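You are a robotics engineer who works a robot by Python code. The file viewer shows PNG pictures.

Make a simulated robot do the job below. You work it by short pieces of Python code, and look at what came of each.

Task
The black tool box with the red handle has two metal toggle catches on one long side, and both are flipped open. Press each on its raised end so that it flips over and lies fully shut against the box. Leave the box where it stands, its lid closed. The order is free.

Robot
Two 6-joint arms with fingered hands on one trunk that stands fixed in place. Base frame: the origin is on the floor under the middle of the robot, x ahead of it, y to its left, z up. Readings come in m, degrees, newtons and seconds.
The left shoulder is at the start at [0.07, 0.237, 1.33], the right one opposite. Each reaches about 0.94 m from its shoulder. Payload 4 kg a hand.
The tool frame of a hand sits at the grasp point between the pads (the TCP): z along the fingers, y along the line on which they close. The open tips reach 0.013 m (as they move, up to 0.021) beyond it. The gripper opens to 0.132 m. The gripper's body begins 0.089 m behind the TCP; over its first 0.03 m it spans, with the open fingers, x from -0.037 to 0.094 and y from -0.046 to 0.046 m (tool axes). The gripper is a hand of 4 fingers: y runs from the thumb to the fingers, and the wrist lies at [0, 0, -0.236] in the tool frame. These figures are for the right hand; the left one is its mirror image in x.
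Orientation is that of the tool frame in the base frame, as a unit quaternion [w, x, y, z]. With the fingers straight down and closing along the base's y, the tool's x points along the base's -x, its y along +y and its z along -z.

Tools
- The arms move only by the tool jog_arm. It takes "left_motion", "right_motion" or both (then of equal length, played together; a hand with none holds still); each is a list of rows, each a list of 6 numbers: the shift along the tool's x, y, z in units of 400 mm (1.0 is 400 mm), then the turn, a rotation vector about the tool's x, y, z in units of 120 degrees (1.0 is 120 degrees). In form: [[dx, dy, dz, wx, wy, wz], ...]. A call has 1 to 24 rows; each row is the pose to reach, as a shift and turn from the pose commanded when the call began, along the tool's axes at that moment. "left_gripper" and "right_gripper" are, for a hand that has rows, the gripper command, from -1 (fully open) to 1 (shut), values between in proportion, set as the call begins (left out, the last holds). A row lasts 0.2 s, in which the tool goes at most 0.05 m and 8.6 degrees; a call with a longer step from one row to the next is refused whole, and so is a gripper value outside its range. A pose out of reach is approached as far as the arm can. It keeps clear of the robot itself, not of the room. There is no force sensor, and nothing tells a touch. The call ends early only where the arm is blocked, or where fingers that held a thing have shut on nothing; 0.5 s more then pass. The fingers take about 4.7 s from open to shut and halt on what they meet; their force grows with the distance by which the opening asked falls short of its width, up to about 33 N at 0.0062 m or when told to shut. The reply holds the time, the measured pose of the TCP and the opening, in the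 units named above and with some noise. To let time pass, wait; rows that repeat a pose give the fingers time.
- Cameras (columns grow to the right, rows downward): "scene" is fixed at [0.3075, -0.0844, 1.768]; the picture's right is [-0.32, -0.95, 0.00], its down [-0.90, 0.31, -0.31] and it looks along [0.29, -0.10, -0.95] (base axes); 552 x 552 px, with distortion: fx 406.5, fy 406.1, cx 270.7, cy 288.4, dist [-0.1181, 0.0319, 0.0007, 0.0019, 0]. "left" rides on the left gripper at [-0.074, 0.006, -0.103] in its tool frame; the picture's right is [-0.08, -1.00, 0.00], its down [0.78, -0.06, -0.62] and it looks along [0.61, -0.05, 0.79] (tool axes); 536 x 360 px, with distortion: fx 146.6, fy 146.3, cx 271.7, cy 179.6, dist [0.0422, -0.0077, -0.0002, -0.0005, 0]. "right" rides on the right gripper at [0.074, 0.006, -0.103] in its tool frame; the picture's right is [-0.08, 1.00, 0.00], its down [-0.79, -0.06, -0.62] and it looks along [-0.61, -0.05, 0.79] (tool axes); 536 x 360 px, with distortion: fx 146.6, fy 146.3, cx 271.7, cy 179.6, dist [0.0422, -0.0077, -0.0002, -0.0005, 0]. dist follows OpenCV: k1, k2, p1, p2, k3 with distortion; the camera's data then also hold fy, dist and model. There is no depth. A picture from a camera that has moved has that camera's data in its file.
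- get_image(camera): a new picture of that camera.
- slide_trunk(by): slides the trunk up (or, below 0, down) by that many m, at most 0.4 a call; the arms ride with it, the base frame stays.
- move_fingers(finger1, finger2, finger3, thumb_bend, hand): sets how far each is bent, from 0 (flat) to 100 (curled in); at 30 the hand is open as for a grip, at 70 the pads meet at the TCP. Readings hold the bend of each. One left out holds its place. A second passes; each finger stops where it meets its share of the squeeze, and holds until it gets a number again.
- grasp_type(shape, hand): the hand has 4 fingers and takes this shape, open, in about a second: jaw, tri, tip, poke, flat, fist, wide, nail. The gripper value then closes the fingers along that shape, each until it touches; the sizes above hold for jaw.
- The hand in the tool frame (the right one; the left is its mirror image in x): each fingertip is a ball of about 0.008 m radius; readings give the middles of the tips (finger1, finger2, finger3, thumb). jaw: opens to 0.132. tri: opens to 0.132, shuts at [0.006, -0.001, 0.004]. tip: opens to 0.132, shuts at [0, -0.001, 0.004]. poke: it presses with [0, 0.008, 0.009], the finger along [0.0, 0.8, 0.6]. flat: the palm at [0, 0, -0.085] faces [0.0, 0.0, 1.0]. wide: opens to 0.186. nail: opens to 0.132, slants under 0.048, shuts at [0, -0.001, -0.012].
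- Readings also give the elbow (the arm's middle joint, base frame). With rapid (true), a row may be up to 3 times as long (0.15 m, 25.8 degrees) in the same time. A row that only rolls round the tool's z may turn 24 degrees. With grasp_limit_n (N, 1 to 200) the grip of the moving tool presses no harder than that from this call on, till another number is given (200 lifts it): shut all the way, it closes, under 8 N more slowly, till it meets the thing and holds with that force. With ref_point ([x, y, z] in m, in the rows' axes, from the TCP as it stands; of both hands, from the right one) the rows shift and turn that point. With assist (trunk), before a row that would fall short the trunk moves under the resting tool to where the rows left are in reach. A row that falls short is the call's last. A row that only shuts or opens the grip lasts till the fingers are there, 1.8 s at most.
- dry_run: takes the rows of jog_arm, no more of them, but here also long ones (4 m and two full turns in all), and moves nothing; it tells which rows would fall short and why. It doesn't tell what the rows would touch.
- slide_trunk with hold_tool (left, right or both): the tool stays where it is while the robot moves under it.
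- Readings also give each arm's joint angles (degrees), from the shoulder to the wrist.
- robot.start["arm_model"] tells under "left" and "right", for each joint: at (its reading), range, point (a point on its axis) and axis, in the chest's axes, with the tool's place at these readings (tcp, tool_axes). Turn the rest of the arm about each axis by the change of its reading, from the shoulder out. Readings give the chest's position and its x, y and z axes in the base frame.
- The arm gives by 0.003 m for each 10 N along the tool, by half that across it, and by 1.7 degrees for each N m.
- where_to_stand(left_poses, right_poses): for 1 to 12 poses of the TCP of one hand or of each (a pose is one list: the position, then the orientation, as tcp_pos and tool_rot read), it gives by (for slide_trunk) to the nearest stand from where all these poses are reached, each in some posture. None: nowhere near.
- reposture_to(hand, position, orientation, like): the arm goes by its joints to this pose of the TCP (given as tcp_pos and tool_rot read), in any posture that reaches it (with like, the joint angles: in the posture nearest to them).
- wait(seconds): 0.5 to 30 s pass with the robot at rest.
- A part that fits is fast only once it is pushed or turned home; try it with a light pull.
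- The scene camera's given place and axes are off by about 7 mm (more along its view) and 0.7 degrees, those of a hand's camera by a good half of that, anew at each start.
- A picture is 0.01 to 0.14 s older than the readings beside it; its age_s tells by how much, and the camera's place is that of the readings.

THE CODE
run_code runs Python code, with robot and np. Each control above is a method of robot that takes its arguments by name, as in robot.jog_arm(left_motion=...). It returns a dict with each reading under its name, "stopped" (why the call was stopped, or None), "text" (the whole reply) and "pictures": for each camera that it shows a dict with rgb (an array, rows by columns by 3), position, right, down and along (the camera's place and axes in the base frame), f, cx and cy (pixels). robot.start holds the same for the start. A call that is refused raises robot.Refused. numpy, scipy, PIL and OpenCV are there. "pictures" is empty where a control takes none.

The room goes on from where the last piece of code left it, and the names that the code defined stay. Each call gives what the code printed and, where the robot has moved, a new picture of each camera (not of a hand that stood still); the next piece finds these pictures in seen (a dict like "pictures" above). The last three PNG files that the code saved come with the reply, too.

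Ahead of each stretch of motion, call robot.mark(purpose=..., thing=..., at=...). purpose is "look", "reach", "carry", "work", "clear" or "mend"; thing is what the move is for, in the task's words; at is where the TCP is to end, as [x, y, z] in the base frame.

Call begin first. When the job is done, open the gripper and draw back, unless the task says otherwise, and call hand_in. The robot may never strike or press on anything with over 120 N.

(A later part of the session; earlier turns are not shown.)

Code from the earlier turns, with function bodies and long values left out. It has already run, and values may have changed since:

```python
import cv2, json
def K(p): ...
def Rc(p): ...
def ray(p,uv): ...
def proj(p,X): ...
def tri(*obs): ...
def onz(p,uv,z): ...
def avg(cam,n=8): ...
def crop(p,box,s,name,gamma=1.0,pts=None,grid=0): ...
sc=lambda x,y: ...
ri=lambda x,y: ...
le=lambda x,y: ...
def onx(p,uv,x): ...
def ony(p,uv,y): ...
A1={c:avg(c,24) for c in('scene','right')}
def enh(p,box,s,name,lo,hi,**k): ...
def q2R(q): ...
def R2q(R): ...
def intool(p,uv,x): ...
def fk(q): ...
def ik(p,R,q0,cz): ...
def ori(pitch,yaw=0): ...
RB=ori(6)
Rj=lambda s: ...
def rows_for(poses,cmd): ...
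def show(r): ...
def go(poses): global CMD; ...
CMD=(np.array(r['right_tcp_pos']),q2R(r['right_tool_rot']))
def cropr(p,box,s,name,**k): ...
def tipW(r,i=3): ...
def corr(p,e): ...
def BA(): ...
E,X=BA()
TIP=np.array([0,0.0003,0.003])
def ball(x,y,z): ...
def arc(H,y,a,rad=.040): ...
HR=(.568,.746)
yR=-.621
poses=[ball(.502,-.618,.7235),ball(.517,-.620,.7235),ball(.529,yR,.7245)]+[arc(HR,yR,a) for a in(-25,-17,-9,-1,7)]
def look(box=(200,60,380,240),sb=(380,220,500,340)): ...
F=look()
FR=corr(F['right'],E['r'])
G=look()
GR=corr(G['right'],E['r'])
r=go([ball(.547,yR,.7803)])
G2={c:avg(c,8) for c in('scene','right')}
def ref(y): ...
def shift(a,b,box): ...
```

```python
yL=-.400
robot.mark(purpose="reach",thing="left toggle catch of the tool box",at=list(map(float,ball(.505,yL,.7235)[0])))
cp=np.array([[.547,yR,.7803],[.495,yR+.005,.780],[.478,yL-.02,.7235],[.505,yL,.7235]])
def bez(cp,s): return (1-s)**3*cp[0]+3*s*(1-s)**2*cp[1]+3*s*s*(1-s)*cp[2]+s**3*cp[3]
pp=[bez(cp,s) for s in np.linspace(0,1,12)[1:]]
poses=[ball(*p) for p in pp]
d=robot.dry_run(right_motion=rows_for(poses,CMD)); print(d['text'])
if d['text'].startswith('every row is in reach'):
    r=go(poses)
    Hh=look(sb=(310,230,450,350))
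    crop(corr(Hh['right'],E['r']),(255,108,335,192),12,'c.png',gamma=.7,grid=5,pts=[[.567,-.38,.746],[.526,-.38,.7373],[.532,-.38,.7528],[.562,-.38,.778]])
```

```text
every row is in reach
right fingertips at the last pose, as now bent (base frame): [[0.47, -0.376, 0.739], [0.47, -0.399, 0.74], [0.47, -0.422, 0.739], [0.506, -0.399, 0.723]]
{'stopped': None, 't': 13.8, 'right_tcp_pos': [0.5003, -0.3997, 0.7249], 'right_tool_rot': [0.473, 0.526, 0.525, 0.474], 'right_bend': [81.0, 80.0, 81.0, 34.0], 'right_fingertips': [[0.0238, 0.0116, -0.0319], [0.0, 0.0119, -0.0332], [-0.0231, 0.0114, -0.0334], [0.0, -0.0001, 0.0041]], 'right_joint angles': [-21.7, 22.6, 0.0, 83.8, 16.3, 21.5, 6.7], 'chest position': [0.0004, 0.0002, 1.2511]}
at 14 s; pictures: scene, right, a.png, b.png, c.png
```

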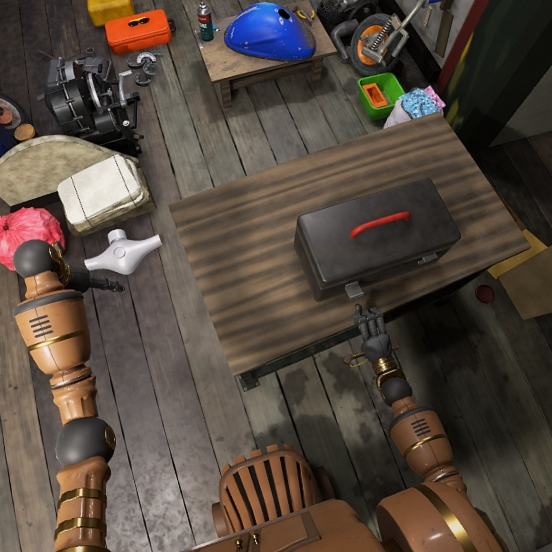

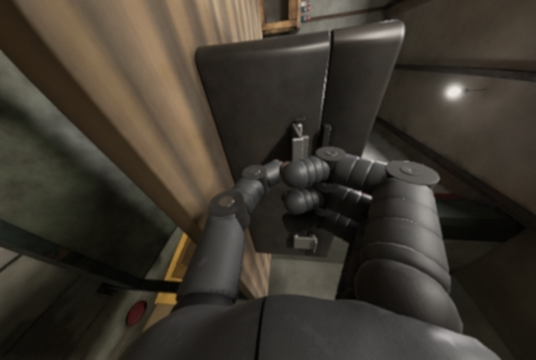

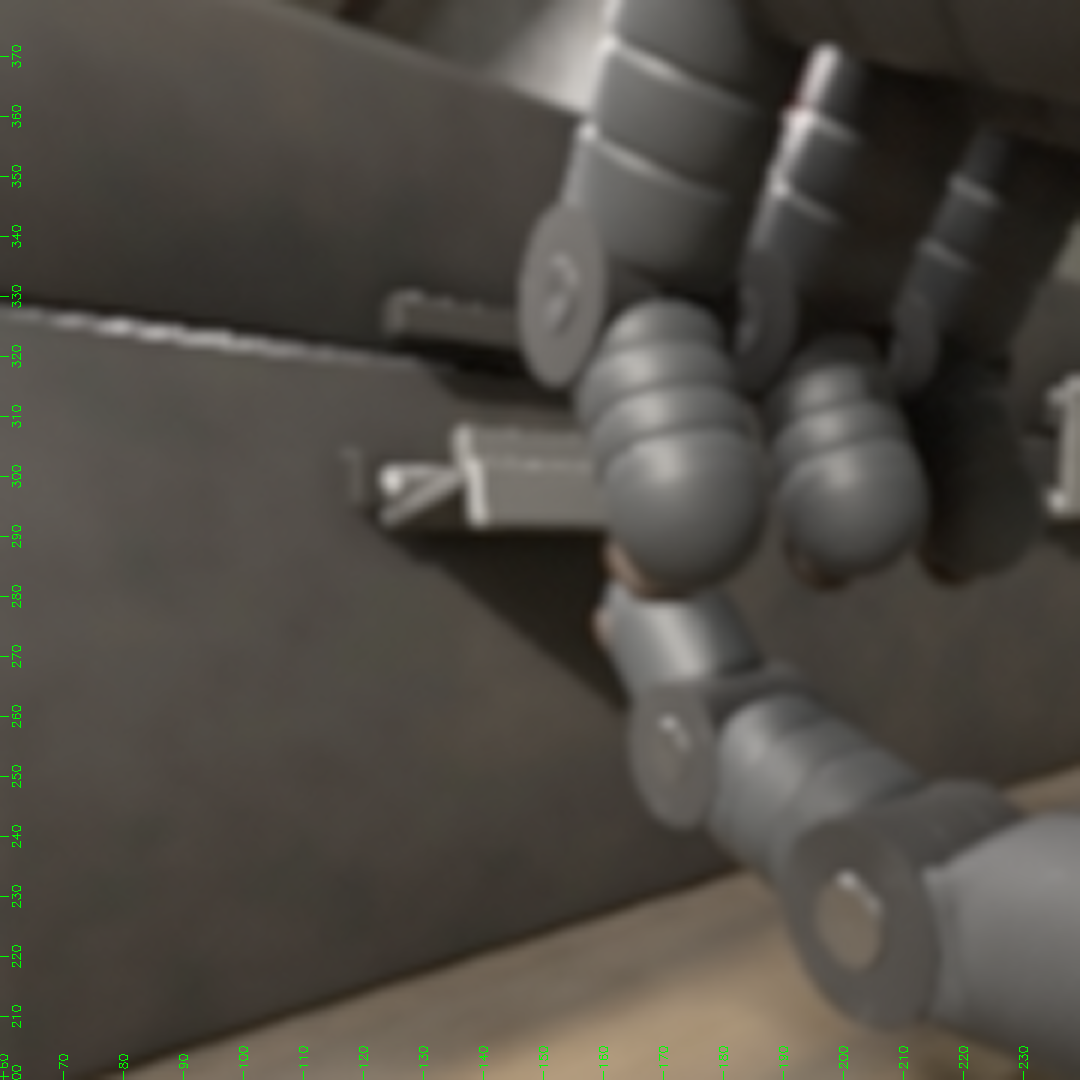

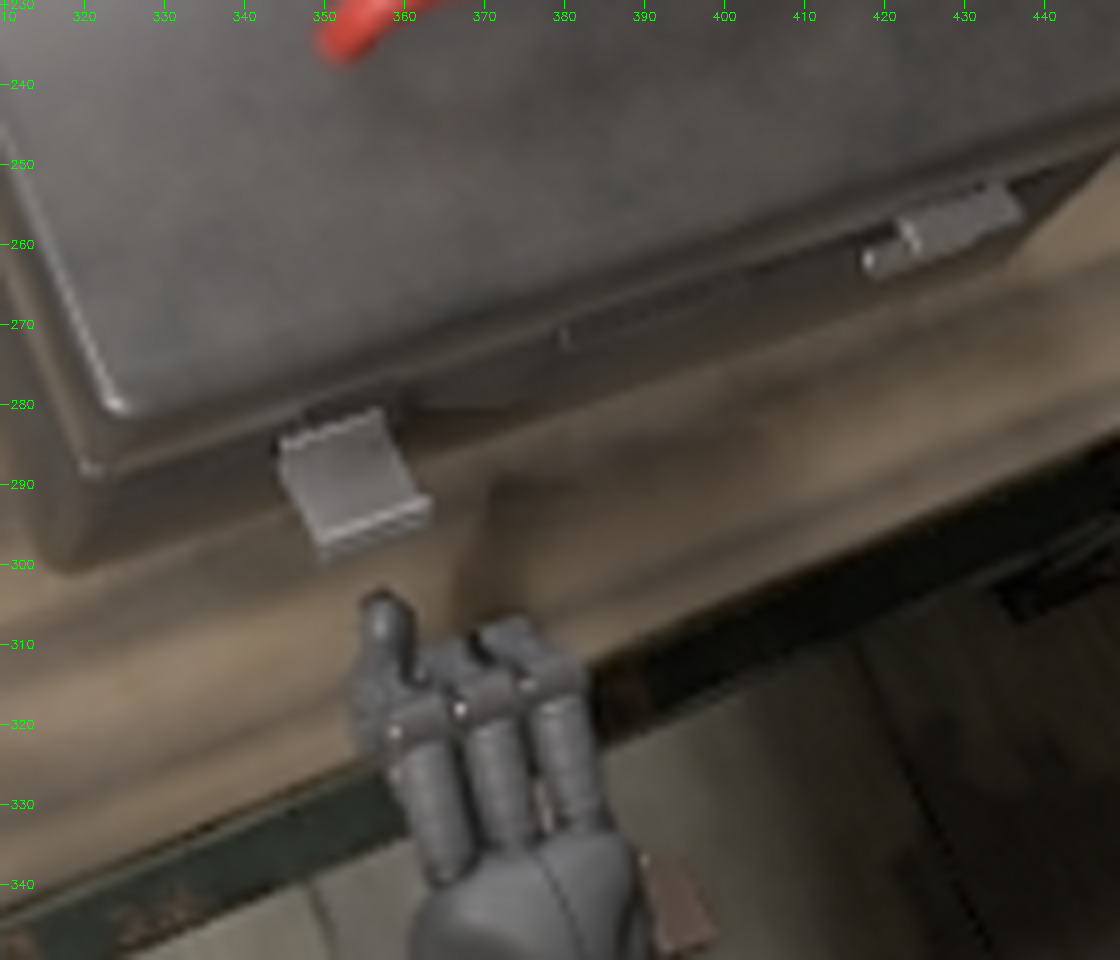

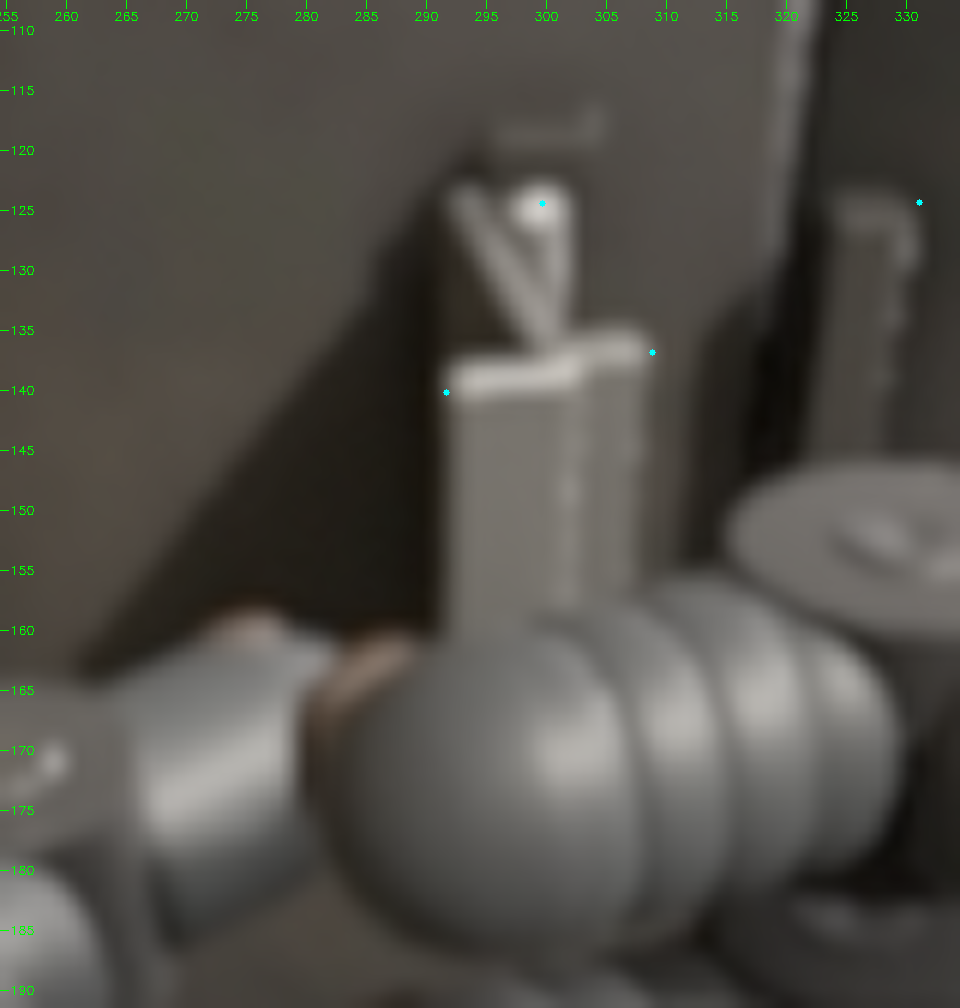

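```python
HL=(.567,.746)
robot.mark(purpose="work",thing="left toggle catch of the tool box",at=list(map(float,ball(.5455,yL,.780)[0])))
poses=[ball(.518,yL,.7235),ball(.528,yL,.7245)]+[arc(HL,yL,a) for a in(-25,-17,-9,-1,7,15,23,31,39)]+[arc(HL,yL,46,.0403),arc(HL,yL,51,.0406),arc(HL,yL,55,.0408),ball(.5455,yL,.780)]
r=go(poses)
J=look(sb=(310,230,450,350))
crop(corr(J['right'],E['r']),(225,120,295,175),14,'c.png',gamma=.7,grid=5,pts=np.array(ref(-.38))-[.001,0,0])
print(tipW(r),shift(Hh['scene'],J['scene'],(340,205,420,245)))
```

```text
{'stopped': None, 't': 17.0, 'right_tcp_pos': [0.5406, -0.399, 0.7786], 'right_tool_rot': [0.472, 0.526, 0.526, 0.474], 'right_bend': [81.0, 80.0, 81.0, 35.0], 'right_fingertips': [[0.0238, 0.0116, -0.0319], [0.0, 0.0119, -0.0332], [-0.0231, 0.0114, -0.0334], [0.001, 0.0014, 0.0029]], 'right_joint angles': [-20.0, 25.7, 0.0, 92.3, 30.1, 11.8, -4.5], 'chest position': [-0.0001, 0.0002, 1.2511]}
[ 0.54362996 -0.39799655  0.7796874 ] [[ 1.    -0.    -0.004]
 [ 0.     1.    -0.02 ]]
at 17 s; pictures: scene, right, a.png, b.png, c.png
```

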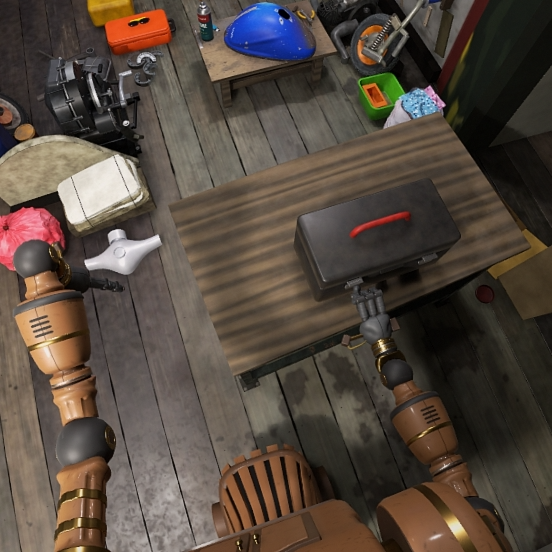

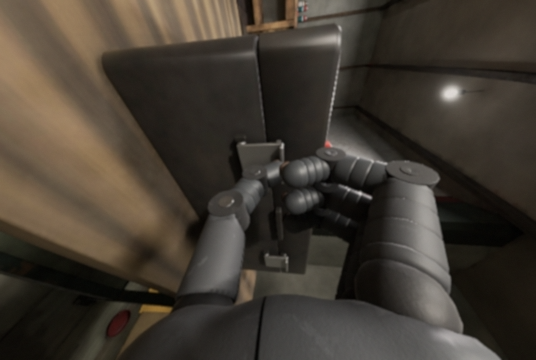

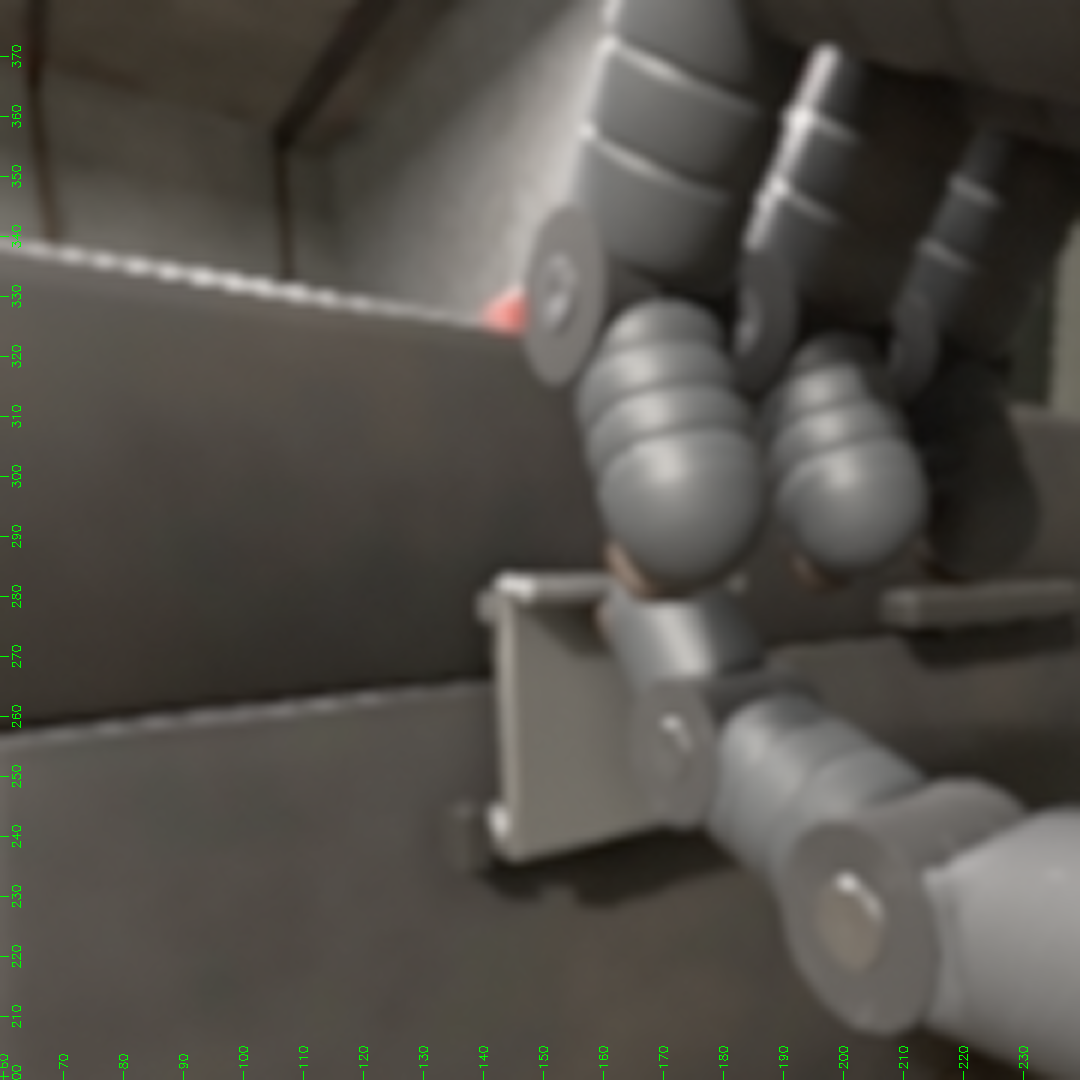

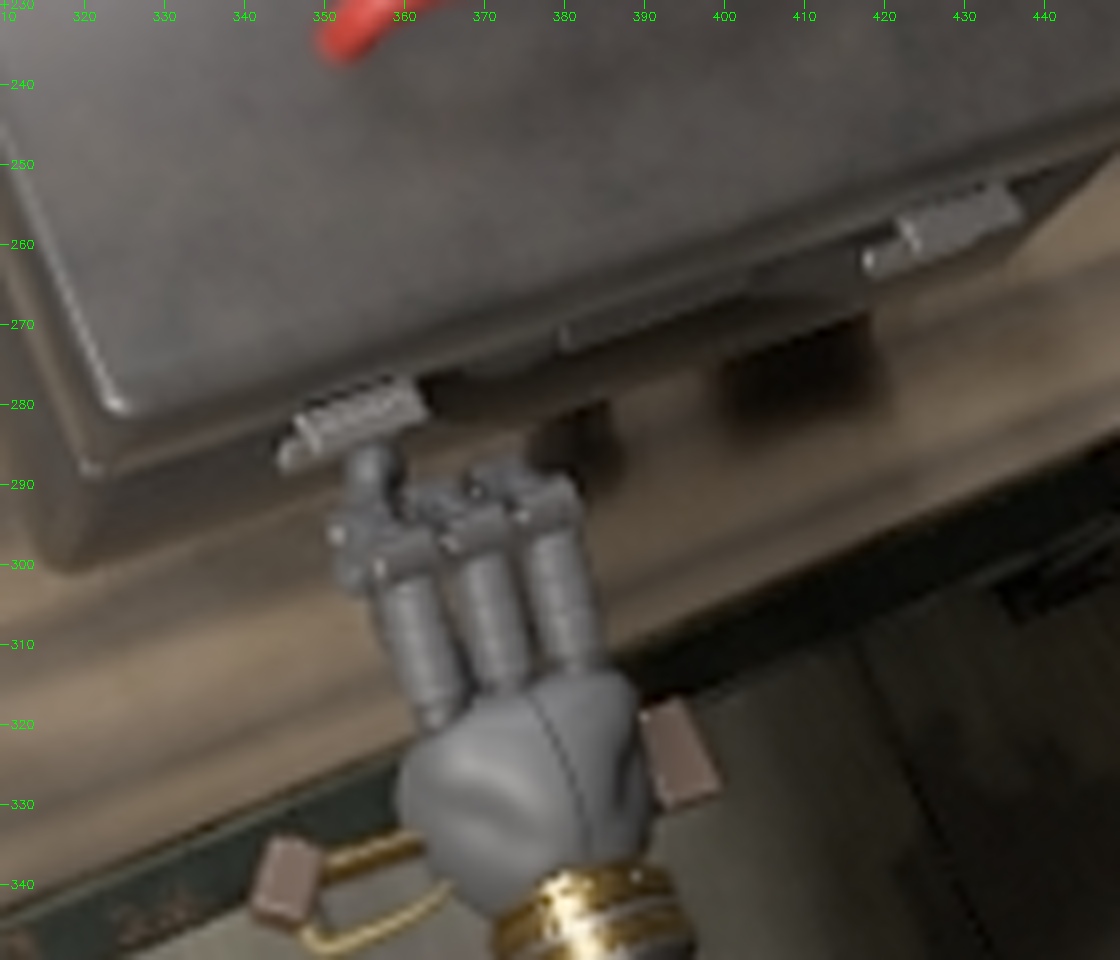

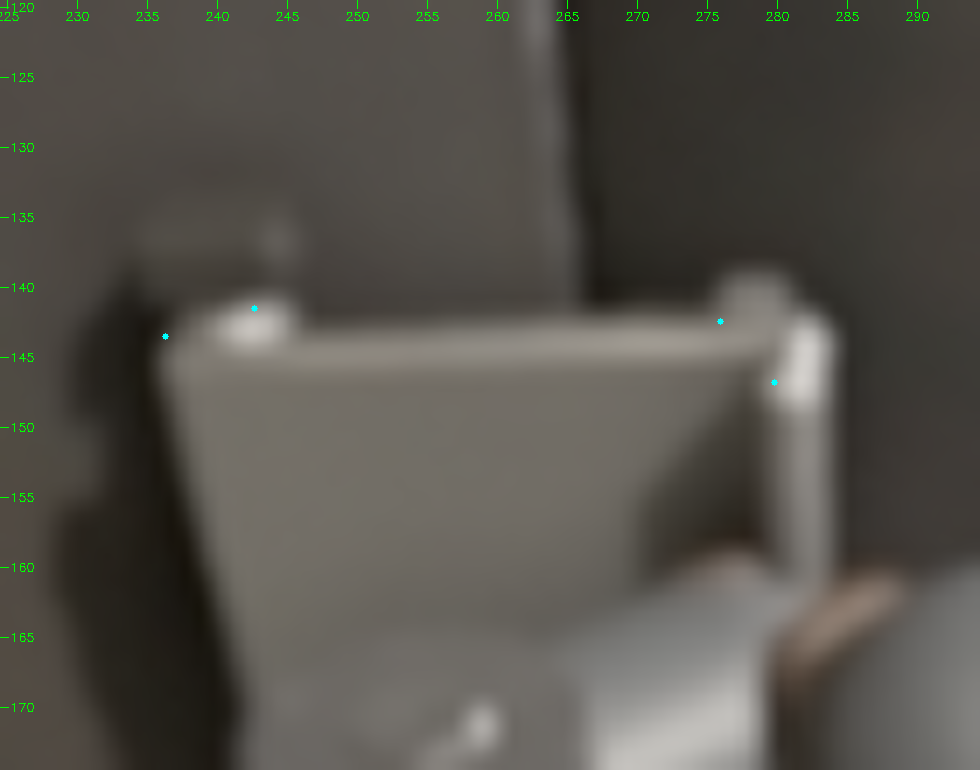

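```python
from scipy.ndimage import map_coordinates
def plate(p,y,v0):
    g=np.asarray(p['rgb'],float).mean(2);P=[]
    for u in range(249,272):
        vs=np.arange(v0-4,v0+2,.05);pr=map_coordinates(g,[vs,np.full_like(vs,u)],order=3);d=np.clip(np.gradient(pr),0,None)**2
        o,dd=ray(corr(p,E['r']),(u,(vs*d).sum()/d.sum()));P.append(o+dd*(y-o[1])/dd[1])
    P=np.array(P);return np.degrees(np.arctan(np.polyfit(P[:,2],P[:,0],1)[0])).round(2),P[:,0].mean().round(4)
print(plate(G['right'],-.6008,141),plate(G2['right'],-.6008,141),plate(J['right'],-.381,144))
SJ=corr(J['scene'],E['s'])
g=np.asarray(SJ['rgb'],float).mean(2)
xs=np.arange(.545,.585,.002)
print(xs.round(3))
for ys in(np.r_[-.386:-.391:5j,-.412:-.417:5j],np.r_[-.607:-.612:5j,-.633:-.638:5j]):
    print(np.array([map_coordinates(g,proj(SJ,[[x,y,.783] for y in ys]).T[::-1],order=3).mean() for x in xs]).round())
```

```text
(np.float64(1.21), np.float64(0.5648)) (np.float64(1.63), np.float64(0.5676)) (np.float64(2.56), np.float64(0.5654))
[0.545 0.547 0.549 0.551 0.553 0.555 0.557 0.559 0.561 0.563 0.565 0.567
 0.569 0.571 0.573 0.575 0.577 0.579 0.581 0.583]
[36. 34. 34. 51. 73. 77. 82. 90. 90. 82. 64. 33. 32. 41. 32. 28. 28. 30.
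 35. 41.]
[38. 28. 26. 34. 44. 56. 61. 59. 58. 58. 58. 51. 38. 35. 38. 34. 27. 24.
 23. 26.]
at 17 s; pictures: none, as the robot has not moved
```

```python
a=np.array([.5455,yL,.780]);b=np.array([.42,yL-.01,.80])
robot.mark(purpose="clear",thing="tool box",at=list(map(float,ball(*b)[0])))
poses=[ball(*(a+(b-a)*s)) for s in(.1,.3,.58,.84,1)]
d=robot.dry_run(right_motion=rows_for(poses,CMD)); print(d['text'])
if d['text'].startswith('every row is in reach'):
    r=go(poses)
    r=robot.grasp_type(shape='jaw',hand='right'); show(r); print(r['right_opening'])
    Z={c:avg(c,8) for c in('scene','right','left')}
    cropr(Z['right'],(160,20,400,300),4,'a.png',gamma=.7)
    crop(Z['scene'],(280,160,500,340),5,'b.png',gamma=.7)
    print(shift(A1['scene'],Z['scene'],(340,205,420,245)))
    SJ=corr(Z['scene'],E['s']);g=np.asarray(SJ['rgb'],float).mean(2)
    for ys in(np.r_[-.386:-.391:5j,-.412:-.417:5j],np.r_[-.607:-.612:5j,-.633:-.638:5j]):
        print(np.array([map_coordinates(g,proj(SJ,[[x,y,.783] for y in ys]).T[::-1],order=3).mean() for x in xs]).round())
```

```text
every row is in reach
right fingertips at the last pose, as now bent (base frame): [[0.385, -0.386, 0.815], [0.385, -0.409, 0.816], [0.385, -0.432, 0.815], [0.42, -0.409, 0.802]]
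{'stopped': None, 't': 18.5, 'right_tcp_pos': [0.4146, -0.408, 0.8003], 'right_tool_rot': [0.472, 0.526, 0.526, 0.474], 'right_bend': [81.0, 80.0, 81.0, 34.0], 'right_fingertips': [[0.0238, 0.0116, -0.0319], [0.0, 0.0119, -0.0332], [-0.0231, 0.0114, -0.0334], [-0.0002, -0.0018, 0.0045]], 'right_joint angles': [-42.6, 35.8, 0.0, 106.1, 55.1, 25.0, -22.3], 'chest position': [0.0004, 0.0003, 1.2511]}
{'stopped': None, 't': 19.4, 'right_tcp_pos': [0.4149, -0.408, 0.8003], 'right_tool_rot': [0.472, 0.525, 0.526, 0.474], 'right_bend': [33.0, 33.0, 33.0, 30.0], 'right_fingertips': [[0.0227, 0.0683, 0.0068], [0.001, 0.0682, 0.0061], [-0.0225, 0.0683, 0.0063], [-0.0001, -0.0723, 0.0049]], 'right_joint angles': [-42.5, 35.7, 0.0, 106.0, 54.9, 25.0, -22.1], 'chest position': [0.0004, 0.0003, 1.2511]}
0.1295
[[ 1.     0.005 -0.216]
 [-0.005  1.    -0.321]]
[29. 31. 35. 51. 74. 79. 77. 79. 78. 77. 75. 49. 38. 43. 35. 30. 29. 30.
 35. 40.]
[35. 26. 23. 31. 42. 56. 62. 59. 58. 56. 56. 52. 39. 35. 38. 33. 26. 23.
 23. 25.]
at 19 s; pictures: scene, right, a.png, b.png
```

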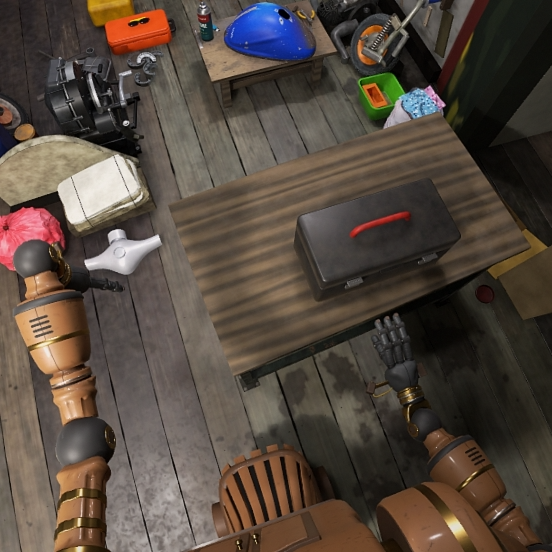

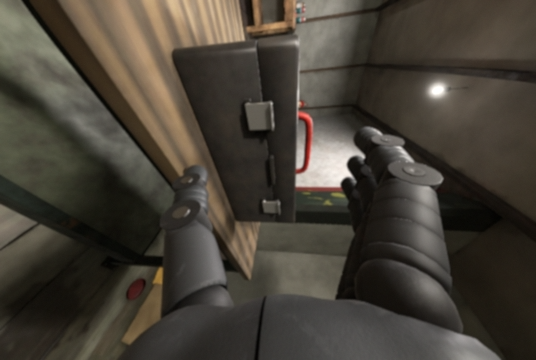

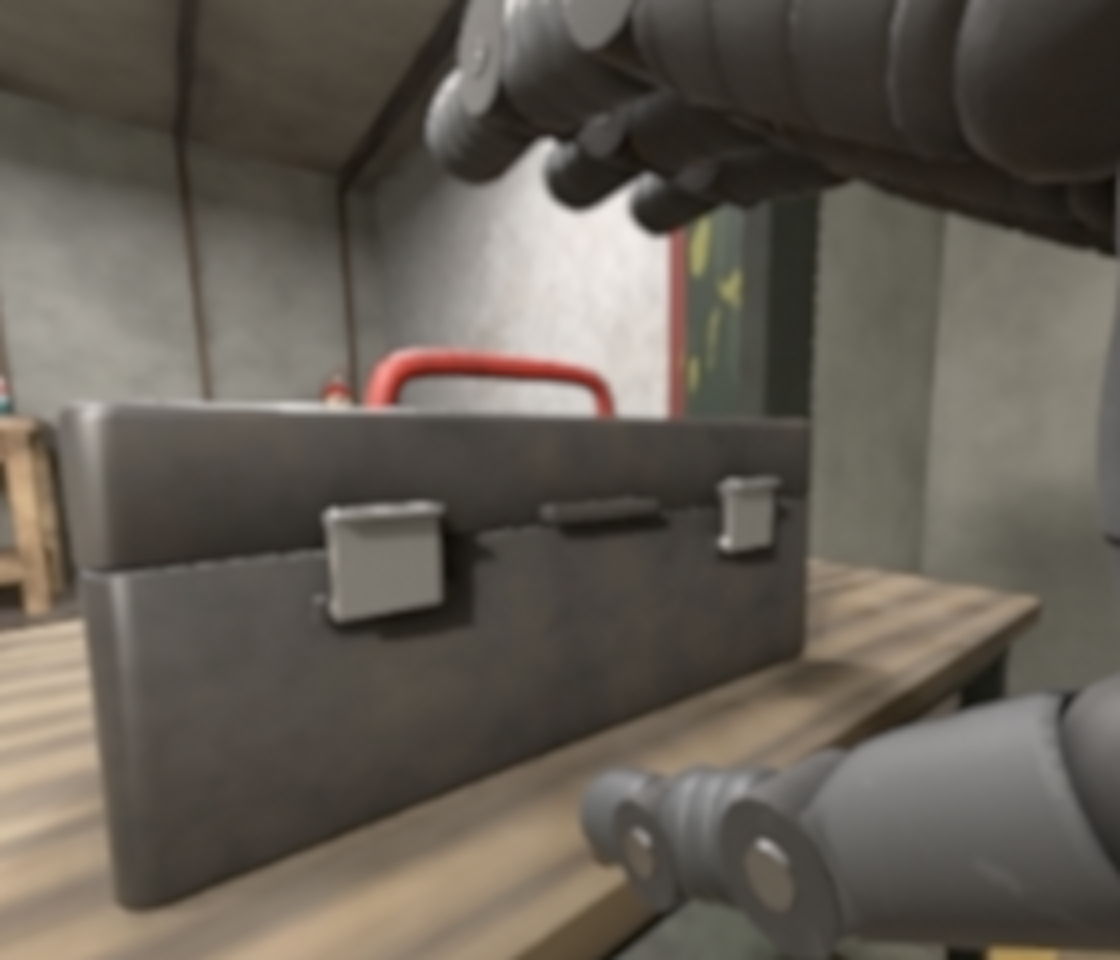

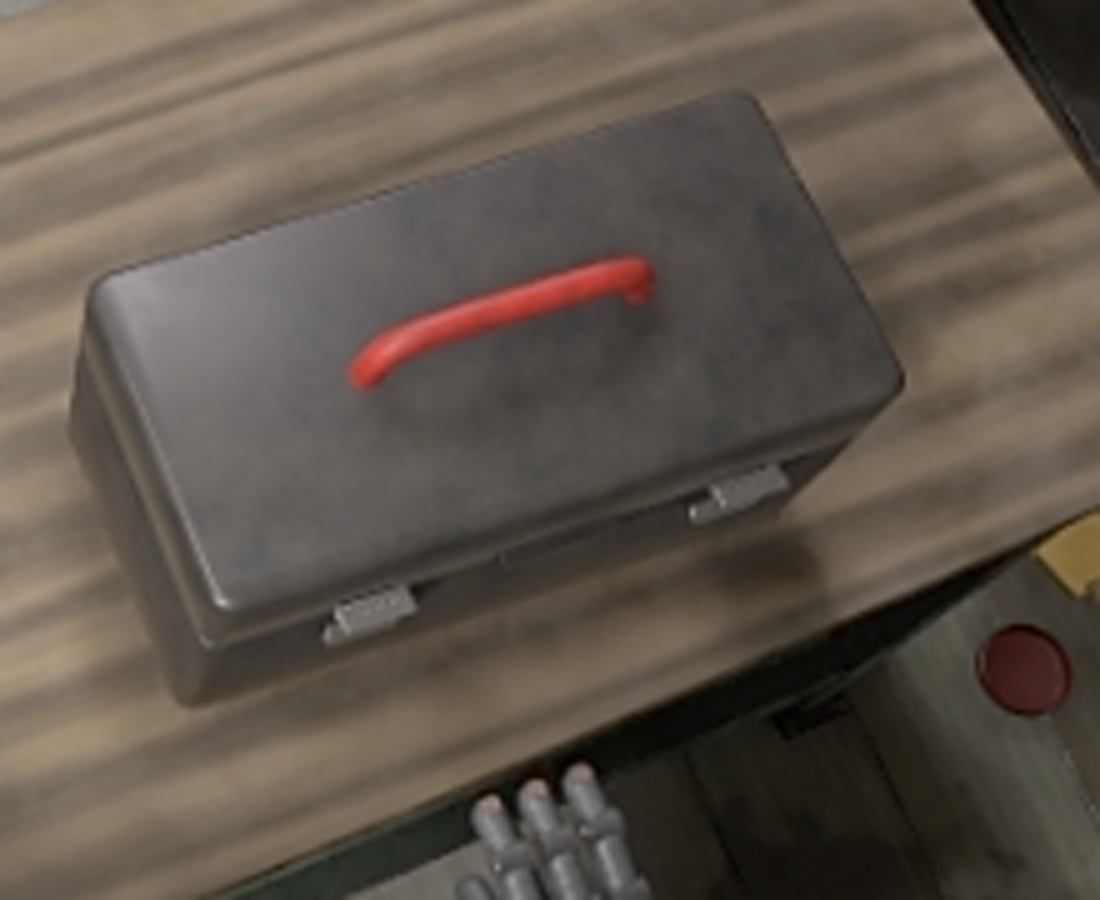

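Request:
hand_in()

```text
Handed in.
```

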